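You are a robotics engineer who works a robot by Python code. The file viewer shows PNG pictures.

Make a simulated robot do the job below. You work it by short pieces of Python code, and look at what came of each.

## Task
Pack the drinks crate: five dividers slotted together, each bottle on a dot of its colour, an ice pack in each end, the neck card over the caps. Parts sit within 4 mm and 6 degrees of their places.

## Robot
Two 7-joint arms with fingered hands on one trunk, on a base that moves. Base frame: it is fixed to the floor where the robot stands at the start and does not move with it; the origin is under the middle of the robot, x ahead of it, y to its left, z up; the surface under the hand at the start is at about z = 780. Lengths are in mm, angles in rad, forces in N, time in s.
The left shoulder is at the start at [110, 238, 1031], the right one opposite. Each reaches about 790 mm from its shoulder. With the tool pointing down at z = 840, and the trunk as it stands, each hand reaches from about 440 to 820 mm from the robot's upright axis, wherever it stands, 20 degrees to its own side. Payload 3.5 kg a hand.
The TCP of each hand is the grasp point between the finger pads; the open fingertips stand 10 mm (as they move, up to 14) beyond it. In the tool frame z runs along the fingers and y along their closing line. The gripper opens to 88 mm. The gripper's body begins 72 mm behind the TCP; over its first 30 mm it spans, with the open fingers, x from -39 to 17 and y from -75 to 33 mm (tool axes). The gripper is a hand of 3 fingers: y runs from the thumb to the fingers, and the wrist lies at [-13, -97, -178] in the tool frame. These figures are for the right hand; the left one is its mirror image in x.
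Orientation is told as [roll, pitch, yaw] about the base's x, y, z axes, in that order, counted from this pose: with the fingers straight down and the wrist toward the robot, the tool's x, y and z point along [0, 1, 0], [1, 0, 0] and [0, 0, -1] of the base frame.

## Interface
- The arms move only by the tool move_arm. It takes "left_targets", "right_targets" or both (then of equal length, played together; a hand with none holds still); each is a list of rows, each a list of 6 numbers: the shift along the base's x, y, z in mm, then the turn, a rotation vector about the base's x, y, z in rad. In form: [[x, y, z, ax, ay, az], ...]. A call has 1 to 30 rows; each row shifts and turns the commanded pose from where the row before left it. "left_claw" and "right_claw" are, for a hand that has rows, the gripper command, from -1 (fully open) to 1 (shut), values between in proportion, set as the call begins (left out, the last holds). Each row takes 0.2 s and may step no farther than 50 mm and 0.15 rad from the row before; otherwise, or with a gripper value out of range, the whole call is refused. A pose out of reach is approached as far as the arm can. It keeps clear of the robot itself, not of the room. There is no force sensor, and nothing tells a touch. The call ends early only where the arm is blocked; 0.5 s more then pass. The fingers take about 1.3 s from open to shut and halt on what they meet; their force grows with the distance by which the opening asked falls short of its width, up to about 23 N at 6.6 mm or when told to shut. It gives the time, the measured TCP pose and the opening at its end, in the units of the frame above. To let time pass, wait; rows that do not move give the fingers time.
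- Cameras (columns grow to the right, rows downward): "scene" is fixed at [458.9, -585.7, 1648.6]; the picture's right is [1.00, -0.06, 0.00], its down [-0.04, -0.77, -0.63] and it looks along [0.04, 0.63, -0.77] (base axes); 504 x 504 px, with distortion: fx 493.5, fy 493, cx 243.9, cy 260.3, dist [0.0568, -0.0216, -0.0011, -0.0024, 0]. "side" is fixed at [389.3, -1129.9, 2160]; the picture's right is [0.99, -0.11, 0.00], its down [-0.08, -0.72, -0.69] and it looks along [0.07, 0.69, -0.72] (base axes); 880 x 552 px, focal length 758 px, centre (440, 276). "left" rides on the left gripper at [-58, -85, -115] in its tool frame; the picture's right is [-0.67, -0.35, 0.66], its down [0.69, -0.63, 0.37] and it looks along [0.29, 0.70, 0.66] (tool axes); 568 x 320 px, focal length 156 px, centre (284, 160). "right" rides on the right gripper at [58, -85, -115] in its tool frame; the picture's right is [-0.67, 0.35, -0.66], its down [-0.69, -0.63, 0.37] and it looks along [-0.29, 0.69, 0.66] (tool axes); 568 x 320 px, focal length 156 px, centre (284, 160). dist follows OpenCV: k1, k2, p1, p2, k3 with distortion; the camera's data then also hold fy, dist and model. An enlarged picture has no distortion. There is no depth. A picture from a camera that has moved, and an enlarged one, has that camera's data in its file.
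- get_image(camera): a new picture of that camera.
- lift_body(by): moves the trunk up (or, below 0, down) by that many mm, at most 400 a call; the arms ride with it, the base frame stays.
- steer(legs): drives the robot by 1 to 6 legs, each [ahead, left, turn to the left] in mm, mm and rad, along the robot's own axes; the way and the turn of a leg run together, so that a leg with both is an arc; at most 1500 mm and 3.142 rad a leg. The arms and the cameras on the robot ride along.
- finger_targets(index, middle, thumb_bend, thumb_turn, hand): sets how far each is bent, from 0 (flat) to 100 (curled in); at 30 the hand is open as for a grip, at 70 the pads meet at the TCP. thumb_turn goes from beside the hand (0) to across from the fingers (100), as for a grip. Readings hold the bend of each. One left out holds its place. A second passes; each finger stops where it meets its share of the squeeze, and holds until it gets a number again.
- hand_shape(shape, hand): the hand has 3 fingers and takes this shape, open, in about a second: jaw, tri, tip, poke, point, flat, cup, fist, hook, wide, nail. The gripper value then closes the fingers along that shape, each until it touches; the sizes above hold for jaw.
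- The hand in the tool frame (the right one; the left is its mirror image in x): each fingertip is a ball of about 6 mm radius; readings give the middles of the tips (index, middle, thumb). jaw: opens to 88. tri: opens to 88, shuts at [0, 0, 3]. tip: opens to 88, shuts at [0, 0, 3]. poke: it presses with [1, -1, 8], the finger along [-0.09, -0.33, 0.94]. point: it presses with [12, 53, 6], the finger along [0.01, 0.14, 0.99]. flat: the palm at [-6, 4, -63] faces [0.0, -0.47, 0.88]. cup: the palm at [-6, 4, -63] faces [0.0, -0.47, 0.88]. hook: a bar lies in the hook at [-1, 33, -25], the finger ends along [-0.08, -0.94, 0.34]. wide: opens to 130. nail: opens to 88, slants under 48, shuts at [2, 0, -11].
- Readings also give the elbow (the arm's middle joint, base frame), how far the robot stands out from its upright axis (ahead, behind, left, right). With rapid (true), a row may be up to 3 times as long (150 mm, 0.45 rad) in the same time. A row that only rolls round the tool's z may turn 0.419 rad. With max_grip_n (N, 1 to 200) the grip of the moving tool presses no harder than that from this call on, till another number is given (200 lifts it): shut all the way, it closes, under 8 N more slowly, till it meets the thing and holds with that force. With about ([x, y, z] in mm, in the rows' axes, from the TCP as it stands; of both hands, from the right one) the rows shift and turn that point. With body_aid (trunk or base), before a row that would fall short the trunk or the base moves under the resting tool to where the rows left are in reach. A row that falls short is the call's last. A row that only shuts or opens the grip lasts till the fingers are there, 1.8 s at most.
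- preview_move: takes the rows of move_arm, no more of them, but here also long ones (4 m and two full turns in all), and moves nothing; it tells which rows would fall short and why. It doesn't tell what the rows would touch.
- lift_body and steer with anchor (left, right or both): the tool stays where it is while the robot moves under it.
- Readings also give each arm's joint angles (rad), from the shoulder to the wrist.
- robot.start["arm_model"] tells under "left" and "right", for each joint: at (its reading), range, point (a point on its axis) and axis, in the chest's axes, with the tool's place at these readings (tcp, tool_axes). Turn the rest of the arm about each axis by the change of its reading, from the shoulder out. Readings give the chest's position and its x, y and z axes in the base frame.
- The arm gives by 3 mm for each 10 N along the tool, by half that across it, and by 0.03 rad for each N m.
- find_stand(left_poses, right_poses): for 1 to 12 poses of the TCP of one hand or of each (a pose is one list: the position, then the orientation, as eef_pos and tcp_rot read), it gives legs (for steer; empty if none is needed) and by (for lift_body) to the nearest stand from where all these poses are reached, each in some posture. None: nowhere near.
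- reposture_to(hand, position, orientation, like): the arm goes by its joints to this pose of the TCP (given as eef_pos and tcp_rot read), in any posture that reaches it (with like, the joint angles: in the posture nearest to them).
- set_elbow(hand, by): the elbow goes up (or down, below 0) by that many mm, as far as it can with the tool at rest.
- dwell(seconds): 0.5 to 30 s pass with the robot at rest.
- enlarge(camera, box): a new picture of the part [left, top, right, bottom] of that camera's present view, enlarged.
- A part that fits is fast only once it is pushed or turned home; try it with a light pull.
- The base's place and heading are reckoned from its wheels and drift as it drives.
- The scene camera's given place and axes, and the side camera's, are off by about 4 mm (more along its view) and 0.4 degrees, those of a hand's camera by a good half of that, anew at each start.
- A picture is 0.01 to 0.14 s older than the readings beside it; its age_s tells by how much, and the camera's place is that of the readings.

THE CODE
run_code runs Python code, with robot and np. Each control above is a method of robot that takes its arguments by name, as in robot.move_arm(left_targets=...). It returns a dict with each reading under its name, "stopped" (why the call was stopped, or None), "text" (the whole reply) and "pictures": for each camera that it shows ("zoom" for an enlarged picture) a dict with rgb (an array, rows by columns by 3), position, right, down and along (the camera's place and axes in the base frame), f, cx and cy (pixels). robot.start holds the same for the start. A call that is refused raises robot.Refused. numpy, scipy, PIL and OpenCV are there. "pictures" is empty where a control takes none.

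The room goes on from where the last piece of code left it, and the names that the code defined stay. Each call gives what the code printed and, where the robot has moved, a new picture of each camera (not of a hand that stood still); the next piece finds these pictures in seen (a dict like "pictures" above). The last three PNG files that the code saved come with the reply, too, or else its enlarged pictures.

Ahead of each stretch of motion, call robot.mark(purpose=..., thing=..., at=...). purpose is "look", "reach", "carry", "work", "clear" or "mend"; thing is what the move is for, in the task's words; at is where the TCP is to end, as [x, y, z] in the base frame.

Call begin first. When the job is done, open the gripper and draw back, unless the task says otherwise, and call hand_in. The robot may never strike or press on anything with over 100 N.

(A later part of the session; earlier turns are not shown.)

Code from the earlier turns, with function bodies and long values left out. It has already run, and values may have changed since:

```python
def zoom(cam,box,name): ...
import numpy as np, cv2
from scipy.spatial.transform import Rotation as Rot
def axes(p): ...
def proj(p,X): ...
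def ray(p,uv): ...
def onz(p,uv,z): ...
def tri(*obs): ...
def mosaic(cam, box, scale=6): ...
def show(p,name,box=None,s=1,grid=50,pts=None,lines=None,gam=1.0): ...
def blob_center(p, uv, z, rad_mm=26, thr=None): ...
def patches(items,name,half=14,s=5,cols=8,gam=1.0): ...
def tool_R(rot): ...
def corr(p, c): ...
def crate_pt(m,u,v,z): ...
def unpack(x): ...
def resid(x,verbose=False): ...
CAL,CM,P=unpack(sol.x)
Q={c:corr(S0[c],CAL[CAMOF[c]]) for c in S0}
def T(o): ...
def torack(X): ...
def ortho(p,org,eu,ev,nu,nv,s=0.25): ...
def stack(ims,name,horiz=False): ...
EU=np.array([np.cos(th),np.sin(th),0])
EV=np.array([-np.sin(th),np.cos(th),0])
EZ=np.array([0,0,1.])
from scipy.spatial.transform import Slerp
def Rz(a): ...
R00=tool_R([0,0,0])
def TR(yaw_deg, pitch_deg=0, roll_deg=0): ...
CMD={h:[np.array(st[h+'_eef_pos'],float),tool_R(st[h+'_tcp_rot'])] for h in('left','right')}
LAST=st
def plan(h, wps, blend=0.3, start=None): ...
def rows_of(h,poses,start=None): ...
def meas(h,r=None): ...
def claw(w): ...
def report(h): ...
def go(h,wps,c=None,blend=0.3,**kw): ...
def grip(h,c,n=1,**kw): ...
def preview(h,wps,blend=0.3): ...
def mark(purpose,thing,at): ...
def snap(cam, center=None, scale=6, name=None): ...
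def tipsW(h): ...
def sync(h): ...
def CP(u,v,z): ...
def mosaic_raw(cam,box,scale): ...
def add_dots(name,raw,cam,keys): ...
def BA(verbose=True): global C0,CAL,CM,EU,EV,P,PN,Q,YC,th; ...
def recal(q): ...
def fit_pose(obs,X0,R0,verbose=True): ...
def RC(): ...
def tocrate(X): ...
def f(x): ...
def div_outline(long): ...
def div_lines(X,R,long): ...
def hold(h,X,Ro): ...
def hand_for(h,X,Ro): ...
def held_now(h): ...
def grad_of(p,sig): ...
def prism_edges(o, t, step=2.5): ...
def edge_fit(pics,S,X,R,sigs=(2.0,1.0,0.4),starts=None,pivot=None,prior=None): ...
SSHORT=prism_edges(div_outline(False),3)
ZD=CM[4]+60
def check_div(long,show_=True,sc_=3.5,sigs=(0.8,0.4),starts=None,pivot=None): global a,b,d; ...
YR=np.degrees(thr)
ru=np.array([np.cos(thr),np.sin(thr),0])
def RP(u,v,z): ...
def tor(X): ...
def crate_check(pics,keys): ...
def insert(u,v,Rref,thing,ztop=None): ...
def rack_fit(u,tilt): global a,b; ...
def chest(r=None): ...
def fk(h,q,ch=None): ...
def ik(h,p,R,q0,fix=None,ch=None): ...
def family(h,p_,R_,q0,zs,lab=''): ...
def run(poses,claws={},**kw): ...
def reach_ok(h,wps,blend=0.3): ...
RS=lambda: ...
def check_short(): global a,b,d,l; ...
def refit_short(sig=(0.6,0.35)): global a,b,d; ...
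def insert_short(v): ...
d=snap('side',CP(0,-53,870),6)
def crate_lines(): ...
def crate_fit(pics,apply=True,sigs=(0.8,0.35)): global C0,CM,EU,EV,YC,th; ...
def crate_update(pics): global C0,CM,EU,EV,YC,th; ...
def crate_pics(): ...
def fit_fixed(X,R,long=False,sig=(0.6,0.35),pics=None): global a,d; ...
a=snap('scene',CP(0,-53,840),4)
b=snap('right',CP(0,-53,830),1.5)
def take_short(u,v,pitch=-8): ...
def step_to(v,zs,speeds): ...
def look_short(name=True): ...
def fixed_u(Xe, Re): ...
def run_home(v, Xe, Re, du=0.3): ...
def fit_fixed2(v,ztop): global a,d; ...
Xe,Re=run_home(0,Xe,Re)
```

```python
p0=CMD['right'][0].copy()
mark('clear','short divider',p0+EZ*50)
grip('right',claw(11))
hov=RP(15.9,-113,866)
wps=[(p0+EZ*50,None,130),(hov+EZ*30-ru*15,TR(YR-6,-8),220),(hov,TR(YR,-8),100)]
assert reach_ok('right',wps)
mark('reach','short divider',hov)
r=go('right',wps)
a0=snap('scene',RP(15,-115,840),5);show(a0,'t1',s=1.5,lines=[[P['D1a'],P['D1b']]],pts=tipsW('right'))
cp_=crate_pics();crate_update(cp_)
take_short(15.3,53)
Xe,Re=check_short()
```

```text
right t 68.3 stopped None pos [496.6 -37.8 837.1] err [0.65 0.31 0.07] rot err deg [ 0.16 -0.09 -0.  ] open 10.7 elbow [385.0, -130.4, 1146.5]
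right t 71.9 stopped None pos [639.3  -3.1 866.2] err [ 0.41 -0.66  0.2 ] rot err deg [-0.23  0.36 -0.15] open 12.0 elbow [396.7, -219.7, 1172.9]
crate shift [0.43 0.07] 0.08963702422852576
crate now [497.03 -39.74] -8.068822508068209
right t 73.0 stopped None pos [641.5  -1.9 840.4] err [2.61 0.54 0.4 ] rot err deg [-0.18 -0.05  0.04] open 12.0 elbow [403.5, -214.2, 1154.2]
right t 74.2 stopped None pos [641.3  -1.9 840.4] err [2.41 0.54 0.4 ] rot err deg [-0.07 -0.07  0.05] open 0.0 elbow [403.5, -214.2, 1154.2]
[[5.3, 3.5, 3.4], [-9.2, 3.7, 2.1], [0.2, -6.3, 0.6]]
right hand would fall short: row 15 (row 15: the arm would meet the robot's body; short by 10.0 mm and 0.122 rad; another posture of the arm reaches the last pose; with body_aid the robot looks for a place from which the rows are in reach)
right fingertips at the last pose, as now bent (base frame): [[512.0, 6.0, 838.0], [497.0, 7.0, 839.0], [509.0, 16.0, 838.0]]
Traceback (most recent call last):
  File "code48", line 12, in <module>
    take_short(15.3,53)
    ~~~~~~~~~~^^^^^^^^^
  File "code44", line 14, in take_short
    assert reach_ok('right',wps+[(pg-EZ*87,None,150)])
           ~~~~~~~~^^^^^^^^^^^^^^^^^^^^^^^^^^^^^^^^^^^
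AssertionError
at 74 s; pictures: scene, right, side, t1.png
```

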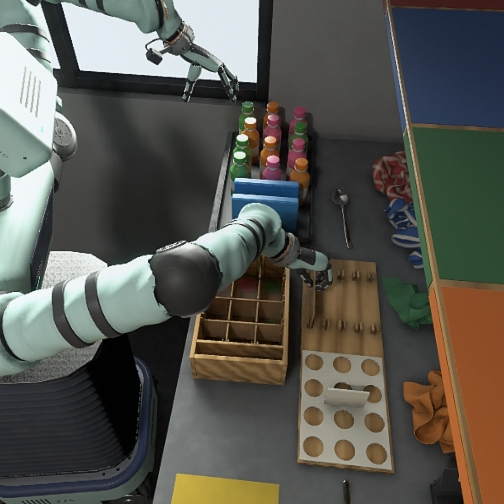

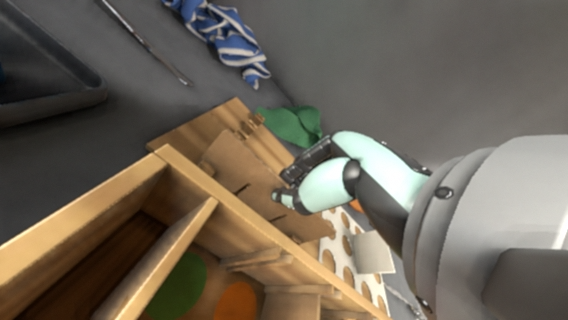

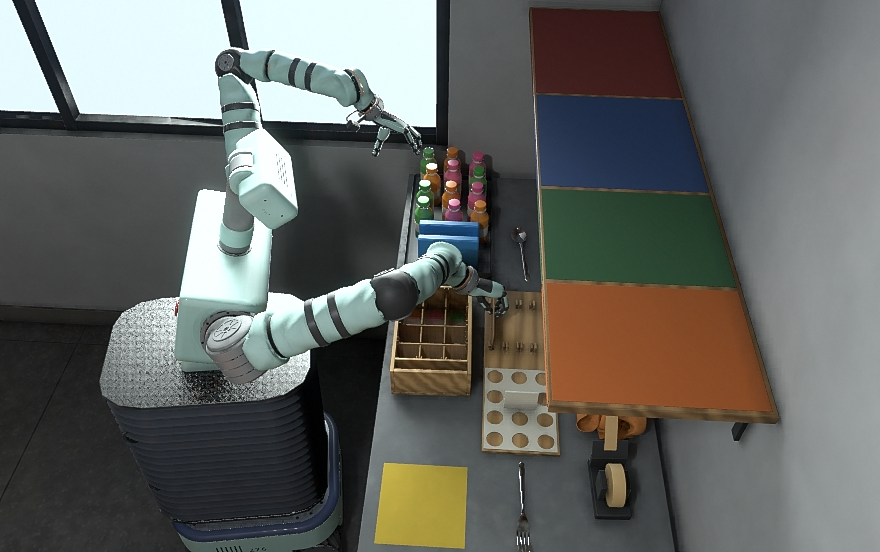

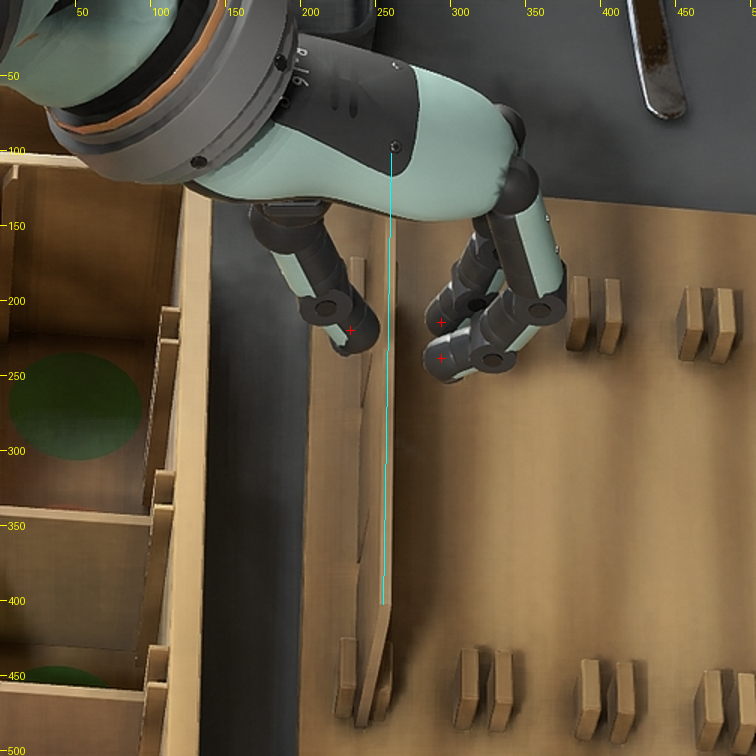

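```python
print(LAST['right_joint angles'])
g=CMD['right'][0].copy();R0=CMD['right'][1].copy()
def pv(poses):
    t=robot.preview_move(right_targets=rows_of('right',poses))['text'].split('\n')[0];return t
for v in(20,35,53):
    pg,Rg=hand_for('right',CP(0,v,935),RS())
    print(v,pv([(g+EZ*95,R0),(pg,Rg),(pg-EZ*40,Rg),(pg-EZ*87,Rg)]))
pg,Rg=hand_for('right',CP(0,53,935),RS())
pa,_=hand_for('right',CP(60,0,935),RS())
print('via',pv([(g+EZ*95,R0),(pa,Rg),(pg,Rg),(pg-EZ*40,Rg),(pg-EZ*87,Rg)]))
print('low',pv([(g+EZ*95,R0),(pa,Rg),(pa-EZ*87,Rg),(pg-EZ*87,Rg)]))
Rp=RC()@Rz(np.pi/2)
pgp,Rgp=hand_for('right',CP(0,53,935),Rp)
print('left turn',pv([(g+EZ*95,R0),(pgp,Rgp),(pgp-EZ*40,Rgp),(pgp-EZ*87,Rgp)]))
wps=[(g+EZ*22,None,80),(g+EZ*70,None,150),(g+EZ*96-ru*15,Rz(0.14)@R0,150),(pgp,Rgp,200),(pgp-EZ*87,None,150)]
print('left rows',reach_ok('right',wps))
def eul(R): return Rot.from_matrix(R@R00.T).as_euler('xyz').tolist()
print(robot.find_stand(right_poses=[list(pg)+eul(Rg),list(pg-EZ*87)+eul(Rg)])['text'])
q=LAST['right_joint angles']
for z in(0,87): family('right',pg-EZ*z,Rg,[2.47,0.15,-2.07,1.08,-1.81,2.44,-1.31],[1180,1170,1160,1150,1140,1130,1120,1100,1080],f'z-{z}')
```

```text
[2.238, 0.511, -2.028, 1.527, -2.316, 1.197, -1.574]
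20 every row is in reach
35 every row is in reach
53 right hand would fall short: row 2 (row 2: the arm would meet the robot's body; short by 15.0 mm and 0.175 rad; another posture of the arm reaches the last pose; with body_aid the robot looks for a place from which the rows are in reach)
via right hand would fall short: row 3 (row 3: the arm would meet the robot's body; short by 19.0 mm and 0.0 rad; another posture of the arm reaches the last pose; with body_aid the robot looks for a place from which the rows are in reach)
low every row is in reach
left turn every row is in reach
left rows True
legs: [[75.0, 75.0, 0.0]]
by: 0.0
z-0
   1180 [ 2.51  0.05 -2.24  1.01 -1.69  2.42 -1.39] [ 344.04  -72.19 1180.  ] margin 0.33
   1170 [ 2.44  0.11 -2.09  1.02 -1.95  2.57 -1.44] [ 358.64  -87.12 1170.  ] margin 0.29
   1160 [ 2.38  0.14 -1.97  1.02 -2.19  2.72 -1.52] [ 368.68  -97.11 1160.  ] margin 0.14
   1150 [ 2.32  0.16 -1.87  1.02 -2.47  2.93 -1.68] [ 376.43 -104.62 1150.  ] margin -0.07
z-87
   1140 [ 2.48 -0.16 -2.57  1.   -1.17  2.03 -1.21] [ 329.8   -30.9  1139.71] margin -0.01
   1130 [ 2.36 -0.02 -2.28  1.   -1.59  2.21 -1.17] [ 359.45  -63.55 1130.  ] margin 0.29
   1120 [ 2.29  0.03 -2.13  1.   -1.82  2.33 -1.19] [ 371.84  -78.32 1120.  ] margin 0.43
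   1100 [ 2.18  0.09 -1.93  1.   -2.19  2.56 -1.29] [ 386.51  -96.96 1100.  ] margin 0.31
   1080 [ 2.09  0.11 -1.76  1.01 -2.6   2.84 -1.49] [ 395.1  -109.02 1080.  ] margin 0.03
at 74 s; pictures: scene, side
```

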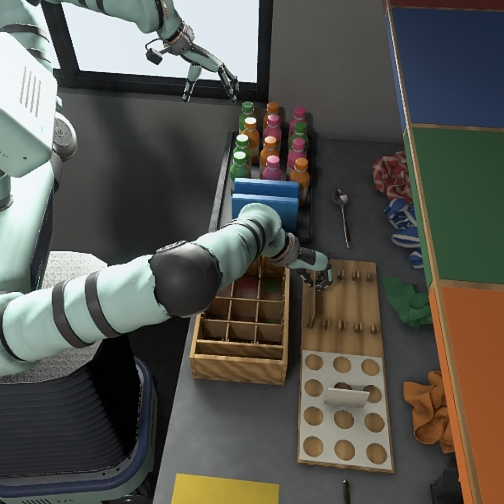

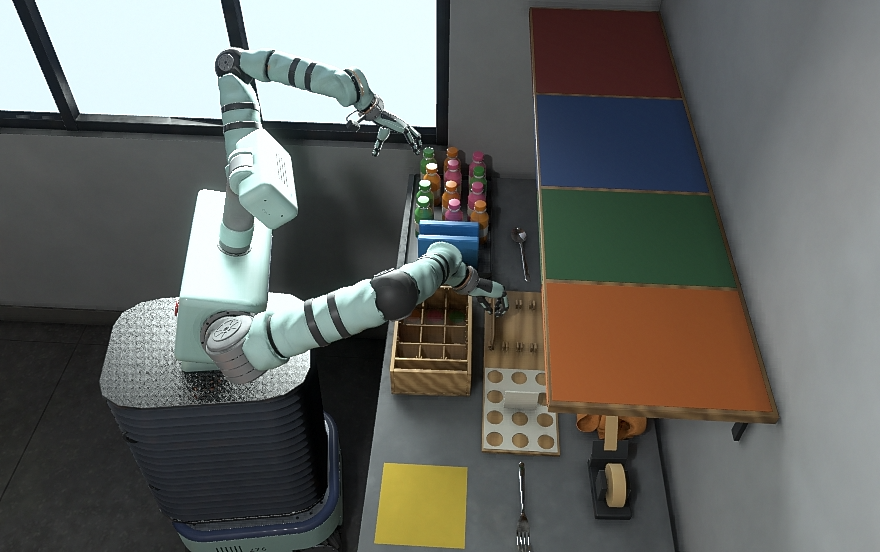

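```python
for dz in(20,35,50,70,95):
    o=-EZ*dz
    print(dz,pv([(g+EZ*95+o,R0),((g+pg)/2+EZ*47+o,Slerp([0,1],Rot.from_matrix([R0,Rg]))(0.5).as_matrix()),(pg+o,Rg),(pg+o+EV*8,Rg),(pg-EZ*40+o,Rg),(pg-EZ*87+o,Rg)]))
```

```text
20 right hand would fall short: row 3, 4 (row 3: the arm would meet the robot's body; short by 10.0 mm and 0.105 rad; another posture of the arm reaches the last pose; with body_aid the robot looks for a place from which the rows are in reach)
35 right hand would fall short: row 4 (row 4: the arm would meet the robot's body; short by 7.0 mm and 0.0 rad; another posture of the arm reaches the last pose; with body_aid the robot looks for a place from which the rows are in reach)
50 right hand would fall short: row 4 (row 4: the arm would meet the robot's body; short by 7.0 mm and 0.0 rad; another posture of the arm reaches the last pose; with body_aid the robot looks for a place from which the rows are in reach)
70 right hand would fall short: row 4 (row 4: the arm would meet the robot's body; short by 7.0 mm and 0.0 rad; another posture of the arm reaches the last pose; with body_aid the robot looks for a place from which the rows are in reach)
95 every row is in reach
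at 74 s; pictures: scene, side
```

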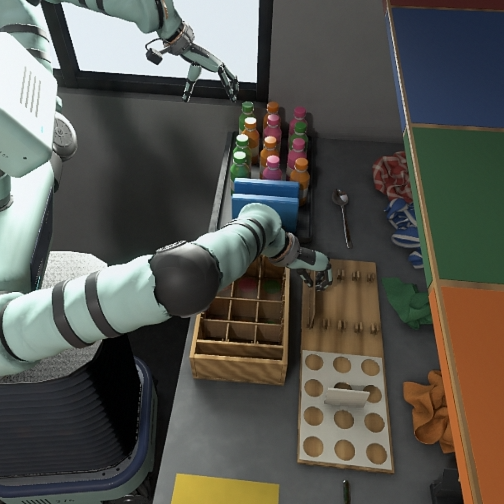

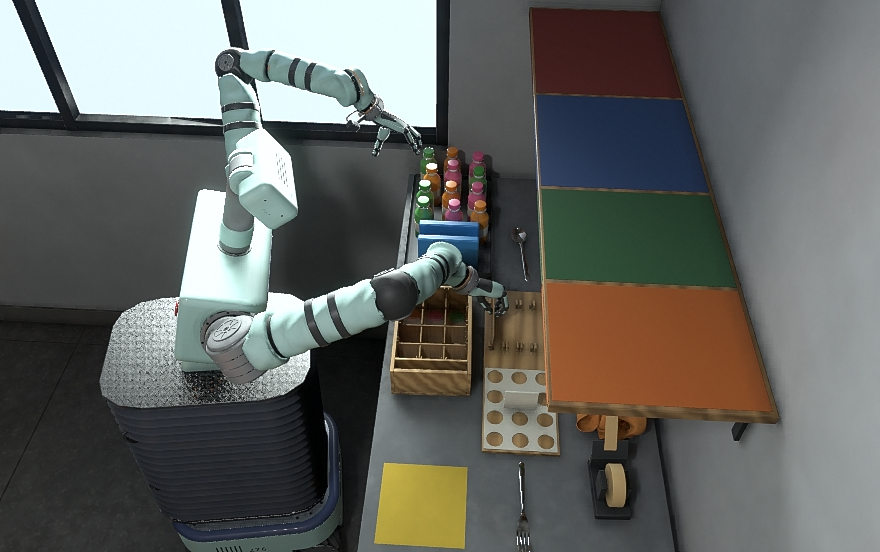

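```python
ZC=P['cap00'][2];print('cap top',ZC)
capuv={(0,0):((358.5,392),(260,387),'g'),(1,0):((559,415),(446,403),'p'),(2,0):((729,430),(602,412),'o'),
(0,1):((374,290),(270,289),'g'),(1,1):((542,301),(428,294),'o'),(2,1):((712,312),(585,300),'p'),
(0,2):((423,188),(312,188),'o'),(1,2):((559,169),(440,165),'p'),(2,2):((722,213),(594,204),'g'),
(0,3):((407,92),(292,93),'g'),(1,3):((556,94),(435,90),'o'),(2,3):((719,123),(589,115),'p')}
BOT={}
for k,(u1,u2,c) in capuv.items():
    X1=onz(Q['MS'],u1,ZC);X2=onz(Q['MD'],u2,ZC);BOT[k]=dict(X=(X1+X2)/2,c=c);print(k,c,X1,X2-X1)
def circ(X,r,n=40): t=np.linspace(0,2*np.pi,n);return X+np.stack([r*np.cos(t),r*np.sin(t),0*t],1)
# bottle outline in a vertical plane through the near right bottle
X=BOT[(2,0)]['X'].copy();X[2]=0
vd=X-Q['MS']['position'];vd[2]=0;vd/=np.linalg.norm(vd);side_=np.array([vd[1],-vd[0],0])
X2=BOT[(0,0)]['X'].copy();X2[2]=0
vd=X2-Q['ML']['position'];vd[2]=0;vd/=np.linalg.norm(vd);side2=np.array([vd[1],-vd[0],0])
L=[]
for k in((2,0),(0,0),(1,0),(0,1)):
    c=BOT[k]['X']
    L+=[circ(c,13),circ(c-EZ*17,13),circ(c-EZ*42,21.5),circ(np.array([c[0],c[1],784]),21.5)]
show(Q['MS'],'a',box=[280,250,820,750],s=2.2,lines=L,gam=0.7);show(Q['ML'],'b',box=[200,460,620,900],s=2.5,lines=L,gam=0.8)
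print('wall',onz(Q['MS'],(800,288),780.6),onz(Q['MS'],(1300,322),780.6))
sd_=corr(robot.get_image(camera='side')['pictures']['side'],CAL['side'])
print('skirting',[onz(sd_,uv,0) for uv in[(10,322),(100,326),(330,338)]])
```

```text
cap top 907.721983950979
(0, 0) g [508.32 327.05 907.72] [-0.21 -0.24 -0.  ]
(1, 0) p [584.88 309.18 907.72] [-0.01 -0.32 -0.  ]
(2, 0) o [649.35 296.86 907.72] [-0.09 -0.17 -0.  ]
(0, 1) g [518.17 390.63 907.72] [ 0.04  0.11 -0.  ]
(1, 1) o [585.09 380.05 907.72] [ 0.52  0.63 -0.  ]
(2, 1) p [652.41 369.48 907.72] [-0.04  0.53 -0.  ]
(0, 2) o [542.71 458.13 907.72] [ 0.35  0.31 -0.  ]
(1, 2) p [600.77 468.55 907.72] [ 0.48  0.61 -0.  ]
(2, 2) g [665.21 434.57 907.72] [ 0.28  0.44 -0.  ]
(0, 3) g [540.69 527.68 907.72] [ 0.12  0.2  -0.  ]
(1, 3) o [604.9  522.96 907.72] [ 0.52  0.79 -0.  ]
(2, 3) p [672.49 498.08 907.72] [-0.25  0.53 -0.  ]
wall [730.33 550.16 780.6 ] [960.88 512.52 780.6 ]
skirting [array([-993.71,  842.65,    0.  ]), array([-658.76,  789.39,    0.  ]), array([185.47, 646.76,   0.  ])]
at 74 s; pictures: a.png, b.png
```

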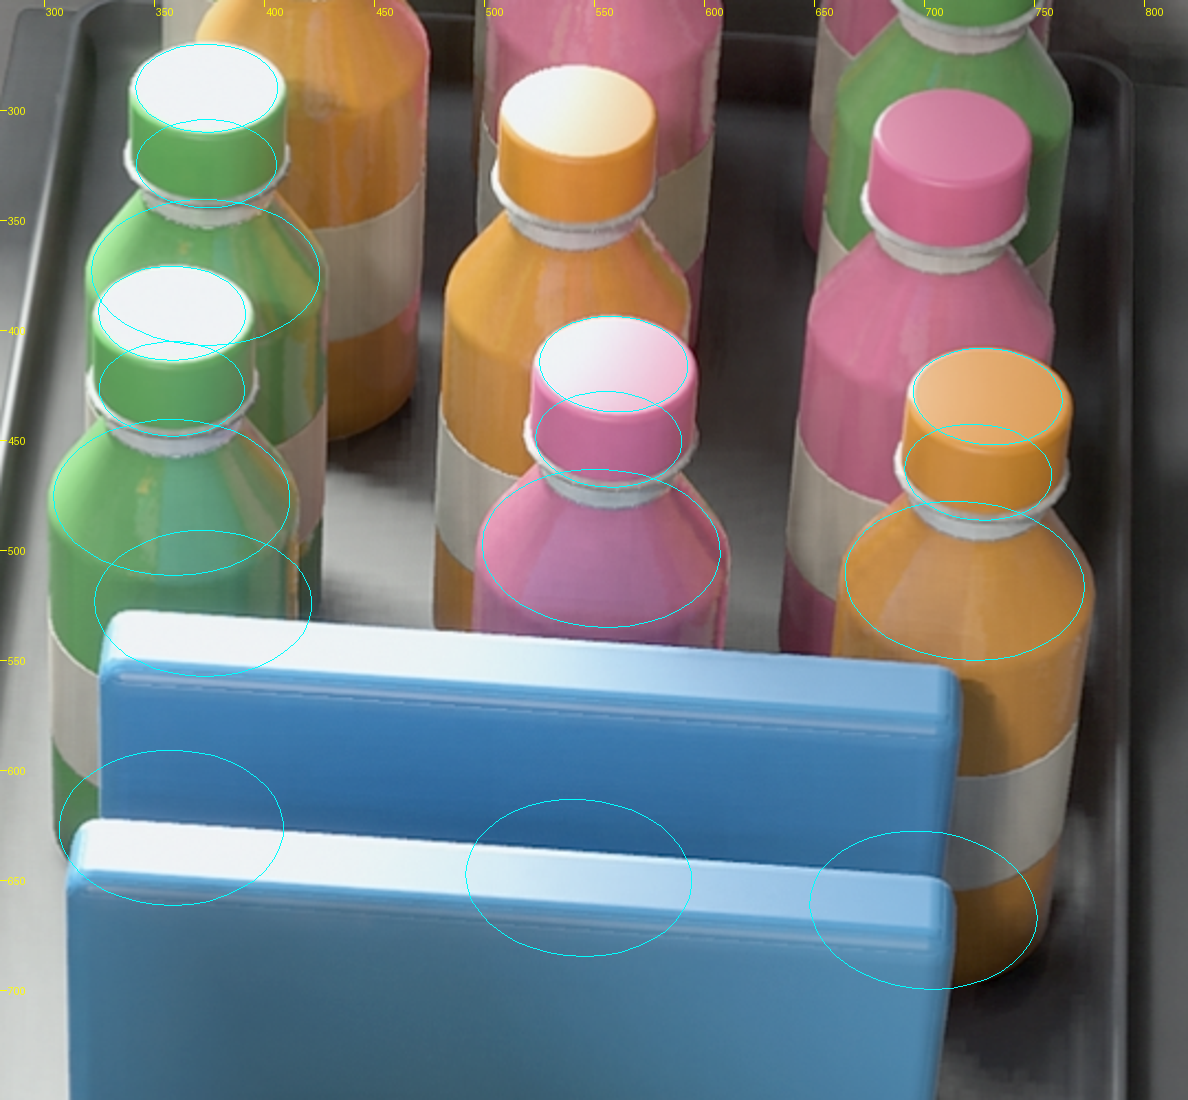

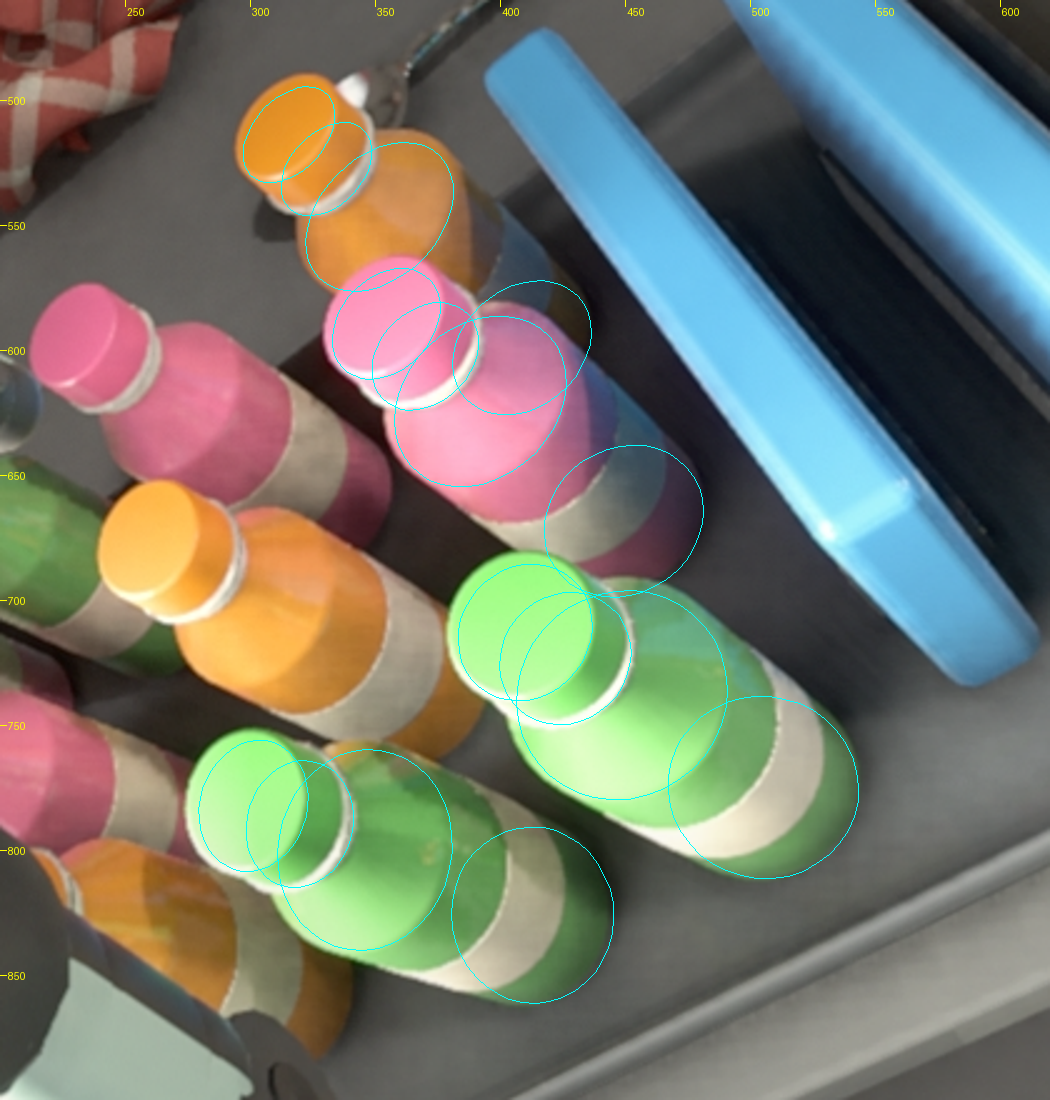

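```python
g=CMD['right'][0].copy();R0=CMD['right'][1].copy()
pg,Rg=hand_for('right',CP(0,8,938),RS())
wps=[(g+EZ*22,None,80),(g+EZ*70,None,150),(g+EZ*98-ru*10,Rz(-0.14)@R0,150),(pg,Rg,200)]
assert reach_ok('right',wps)
mark('carry','short divider',pg+EV*45)
r=go('right',wps)
LAST=robot.steer(legs=[[float(EV[0]*45),float(EV[1]*45),0.0]]);print(LAST['text'])
sync('right');sync('left')
Xe,Re=check_short()
```

```text
right t 77.7 stopped None pos [503.2 -33.  928.9] err [ 2.64  1.9  -1.35] rot err deg [-0.3  -0.24  0.03] open 0.0 elbow [354.4, -121.1, 1207.6]
time: 80.2
left_eef_pos: [452.6, 385.1, 1049.3]
left_tcp_rot: [-0.001, 0.001, 0.003]
left_opening: 87.4
left_shape: jaw
left_bend: [30.0, 30.0, 30.0, 97.0]
left_fingertips: [[-4.6, 48.8, 2.3], [8.3, 50.4, 3.2], [-0.5, -50.3, 0.4]]
left_joint angles: [0.906, 2.339, -0.288, 2.155, 2.314, -1.143, 0.918]
left_elbow: [86.7, 511.4, 1219.7]
right_eef_pos: [507.8, 10.6, 931.3]
right_tcp_rot: [0.004, -0.198, -1.711]
right_opening: 0.0
right_shape: jaw
right_bend: [70.0, 71.0, 69.0, 100.0]
right_fingertips: [[5.3, 3.5, 3.4], [-6.4, 4.1, 1.9], [0.7, -5.8, 1.7]]
right_joint angles: [2.409, 0.314, -1.955, 1.278, -2.093, 2.595, -1.33]
right_elbow: [384.1, -99.8, 1184.4]
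trunk travel left (down, up): [-122.0, 332.0]
robot x, y, heading: [3.2, 47.1, -0.005]
stands out: [597.0, 238.0, 549.0, 300.0]
chest position: [66.2, 47.3, 1035.2]
chest axes: [[0.9571, -0.0005, -0.2898], [-0.0001, 1.0, -0.0021], [0.2898, 0.0021, 0.9571]]
edge score [np.float64(-2.286), np.float64(-2.285), np.float64(-2.285)] [ 1.44 -2.03  1.92 -0.86  2.18 -0.26]
divider in crate [  2.7   52.44 940.98] [-1.26  1.47 -0.19]
at 80 s; pictures: scene, right, left, side, a.png, b.png, c.png
```

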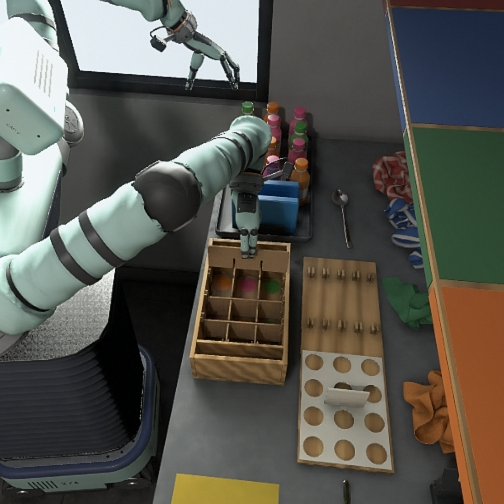

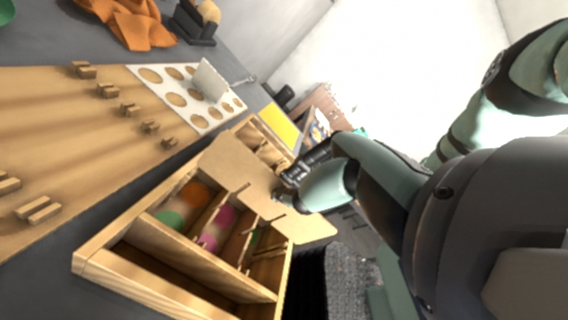

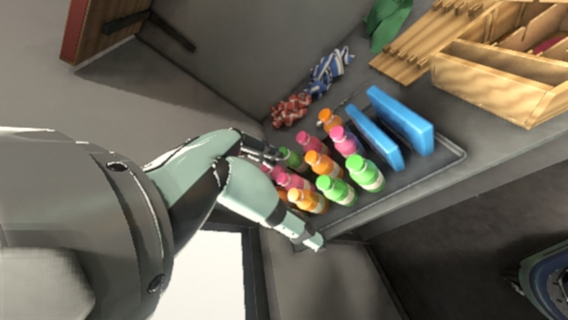

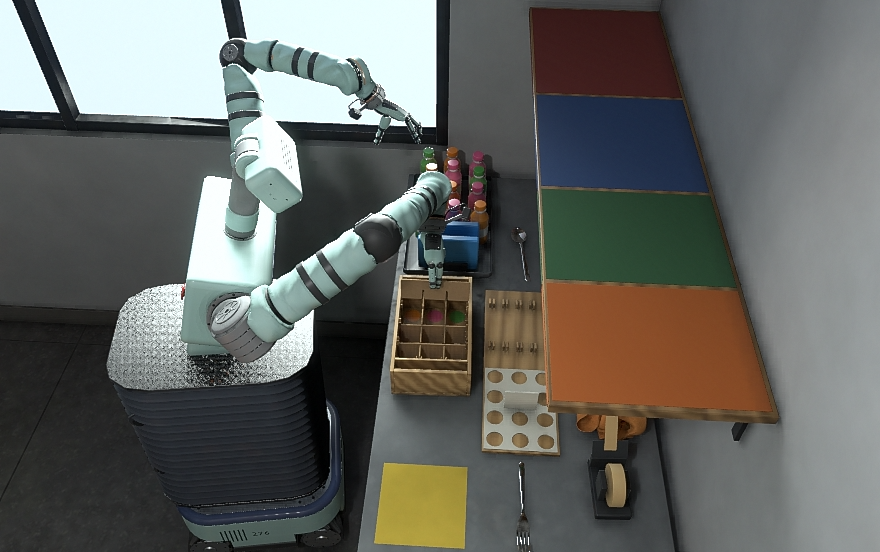

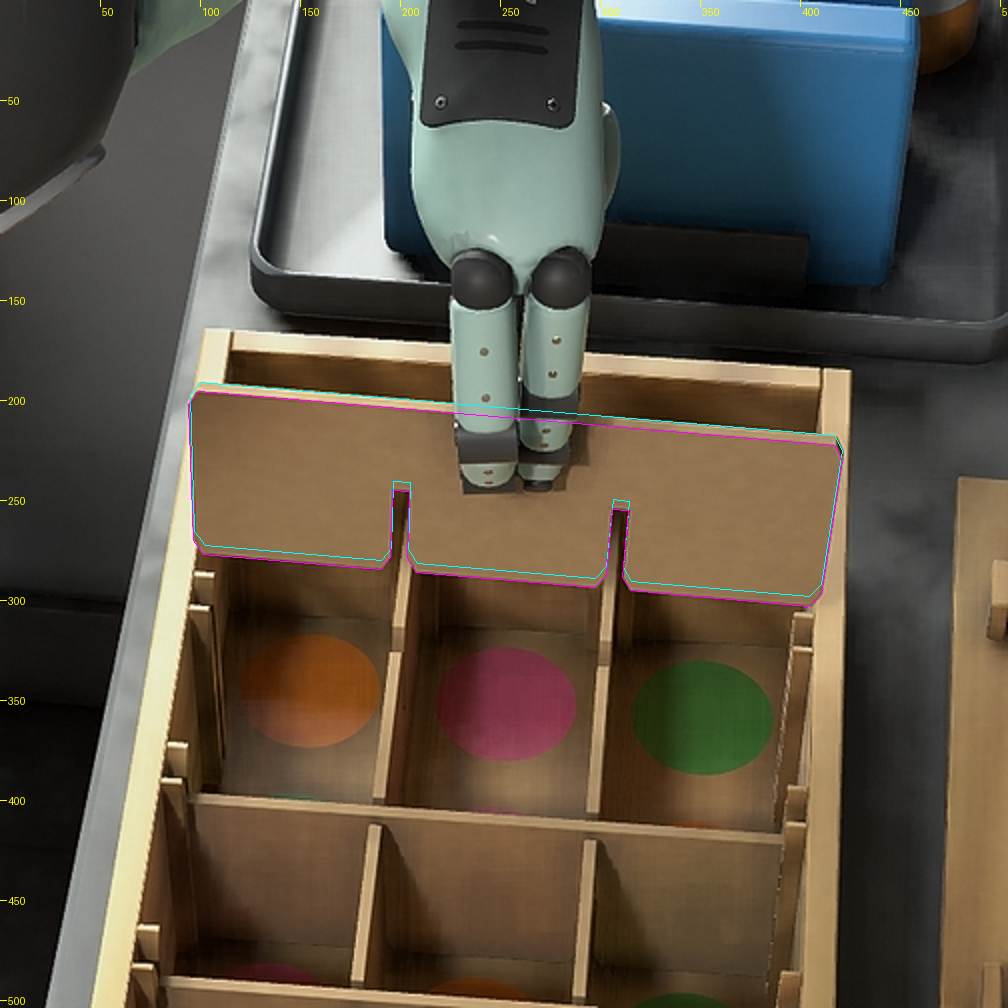

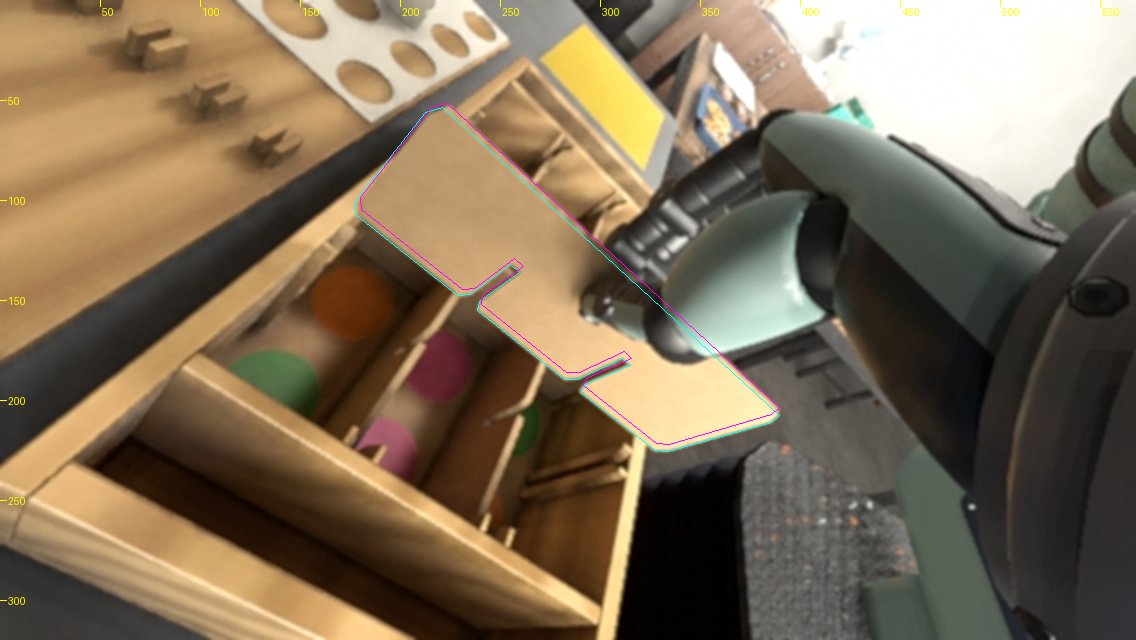

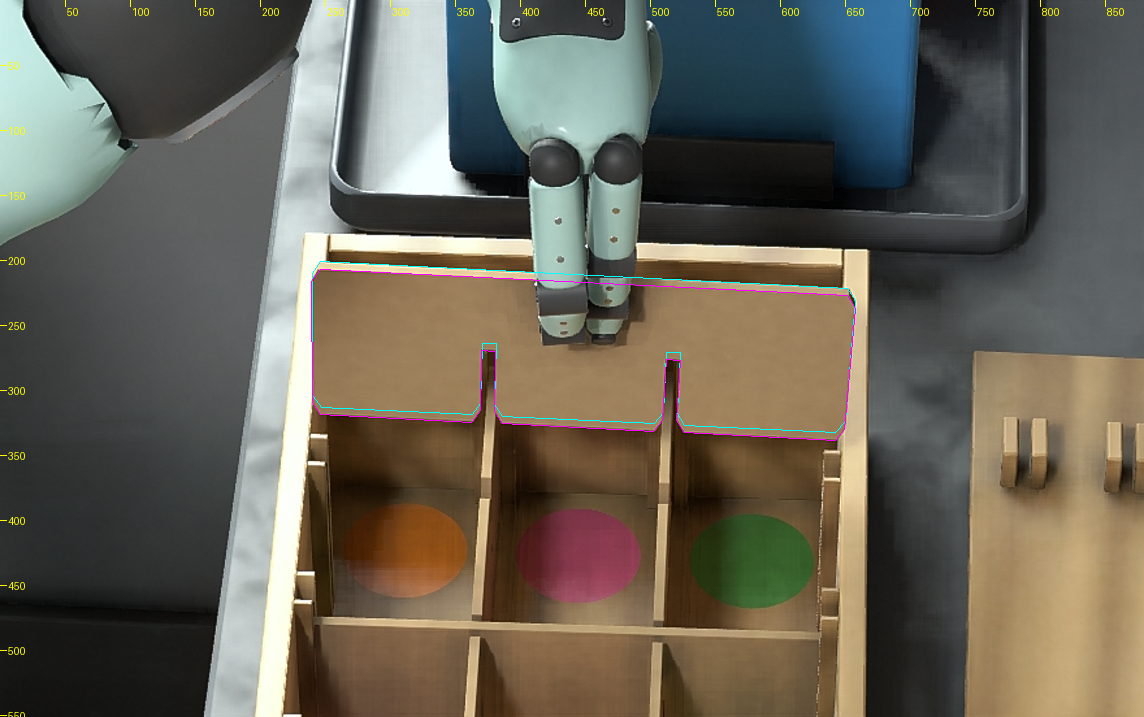

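```python
hold('right',Xe,Re)
pg,Rg=hand_for('right',CP(0,53,928),RS())
assert reach_ok('right',[(pg,Rg,30),(pg-EZ*80,None,80)])
mark('carry','short divider',hand_for('right',CP(0,53,ZD),RS())[0])
step_to(53,[CM[7]+5,CM[7]-0.5],[22,22])
Xe,Re=look_short();Xe,Re=fixed_u(Xe,Re)
```

```text
right t 81.6 stopped None pos [506.2  11.6 912.8] err [ 0.71 -0.11 -0.48] rot err deg [-0.25 -0.13 -0.23] open 0.0 elbow [385.8, -102.8, 1176.1]
edge score [np.float64(-2.139), np.float64(-2.139), np.float64(-2.139)] [-0.17  0.23  0.75  0.18 -0.15  2.07]
divider in crate [  0.45  53.17 923.22] [-0.05 -0.27  1.55] bottom ends [ 75.71  55.15 863.57] [-74.23  51.09 862.86]
edge score [np.float64(-1.51)] [ 0.11 -0.11  0.12  0.18 -0.16  0.17]
fixed: bottom ends [ 75.83  55.25 863.84] [-74.1   50.8  862.83] [ 0.12 -0.39  1.7 ]
at 82 s; pictures: scene, right, side, a.png, b.png
```

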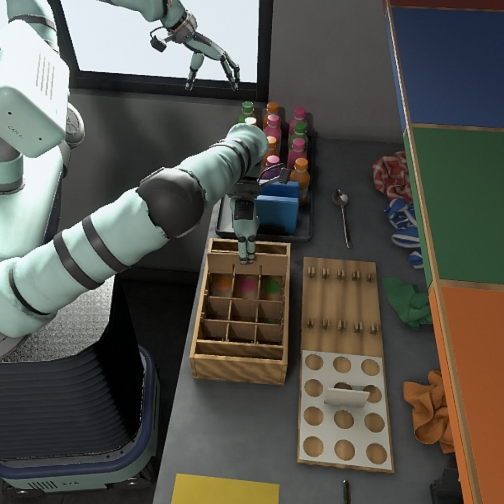

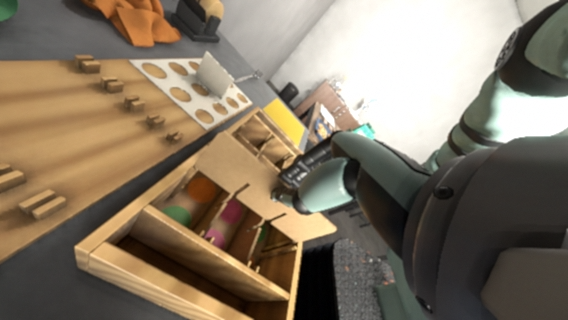

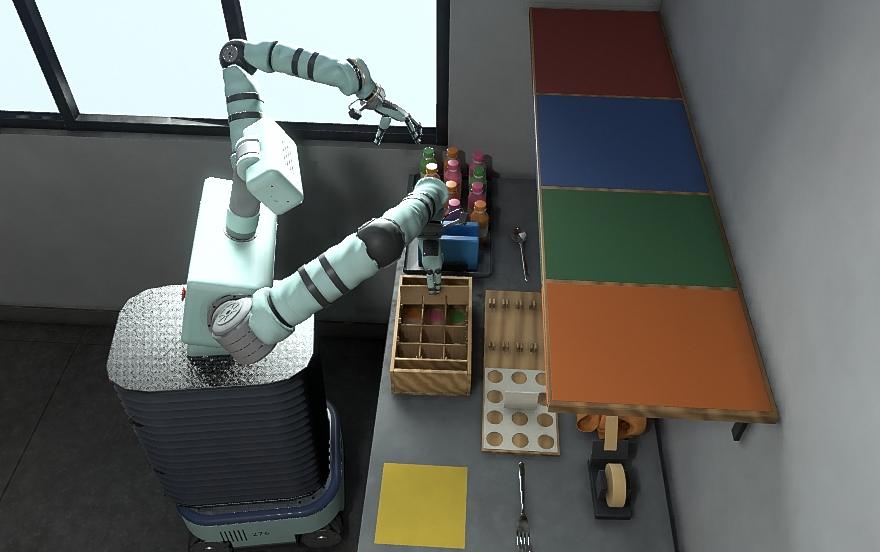

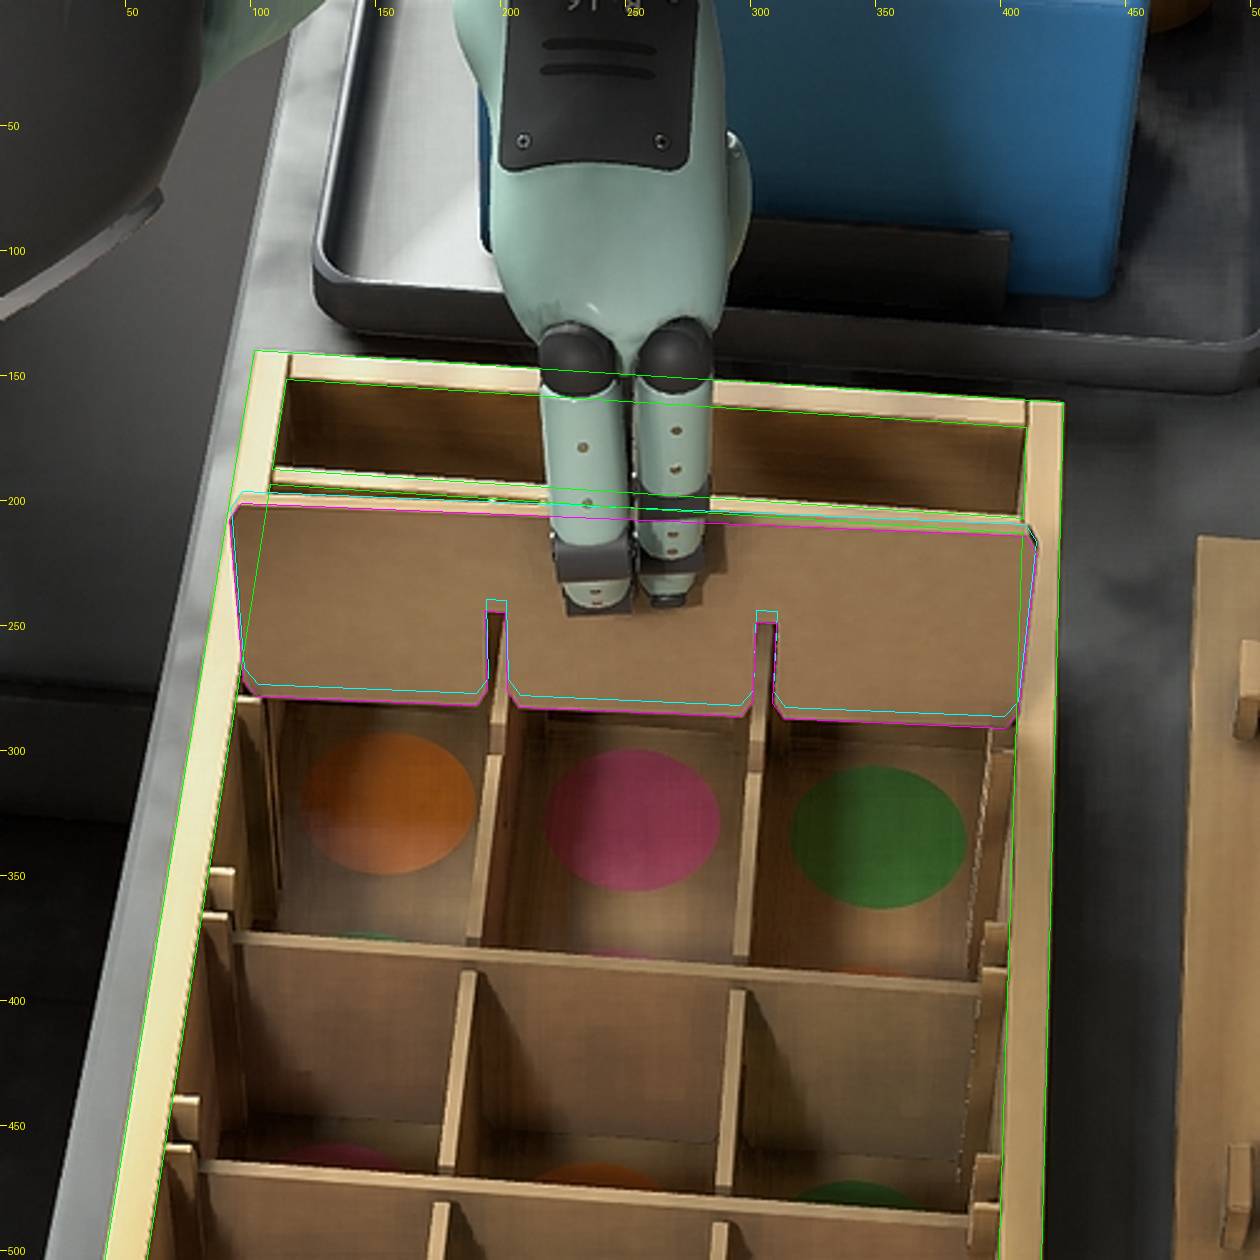

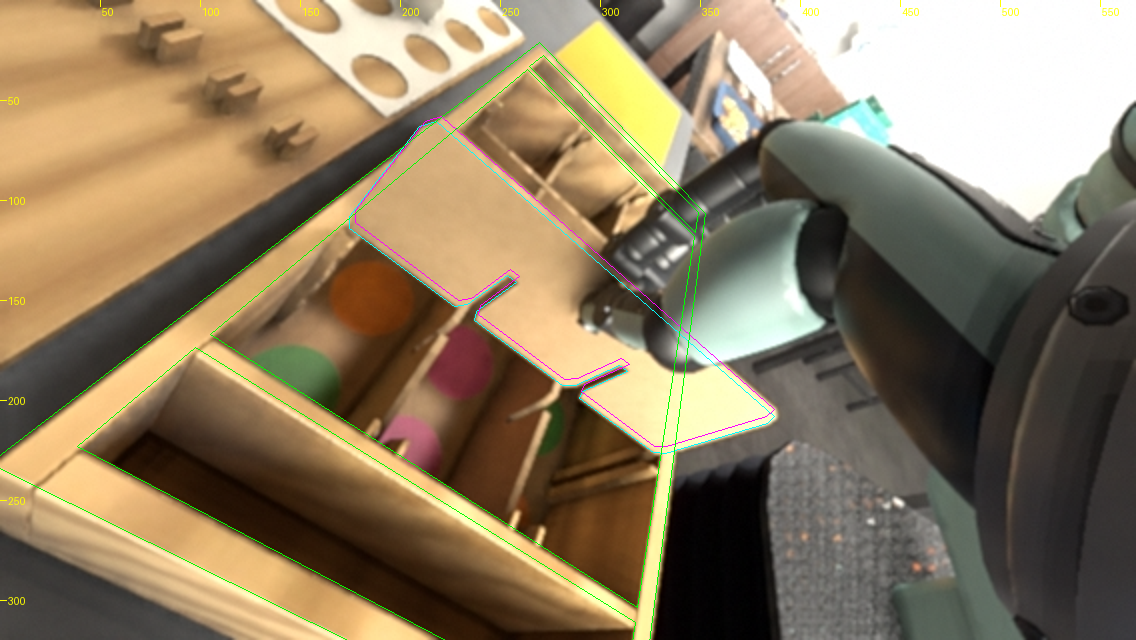

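```python
print(LAST['right_fingertips'])
hold('right',Xe,Re)
step_to(53,[CM[7]-1.5,CM[7]-14],[6,22])
print(LAST['right_fingertips'])
Xe,Re=look_short();Xe,Re=fixed_u(Xe,Re)
```

```text
[[6.2, 2.7, 2.8], [-6.4, 4.1, 1.9], [0.7, -5.8, 1.7]]
right t 82.8 stopped None pos [506.6  11.2 898.1] err [ 0.95 -0.52 -0.81] rot err deg [0.09 0.11 0.29] open 0.0 elbow [391.0, -102.6, 1166.1]
[[5.4, 2.7, 2.6], [-6.4, 4.1, 1.9], [0.7, -5.8, 1.7]]
edge score [np.float64(-1.945), np.float64(-1.941), np.float64(-1.936)] [-1.15  1.5  -1.48  0.23 -1.27 -0.7 ]
divider in crate [ -0.51  53.87 907.14] [ 0.42 -0.93 -0.31] bottom ends [ 75.46  53.89 848.37] [-74.52  54.72 845.93]
edge score [np.float64(-1.401)] [-0.13 -0.21  0.13  0.1   0.47  0.54]
fixed: bottom ends [ 75.37  54.26 847.96] [-74.62  53.89 846.6 ] [ 0.45 -0.52  0.14]
at 83 s; pictures: scene, right, side, a.png, b.png
```

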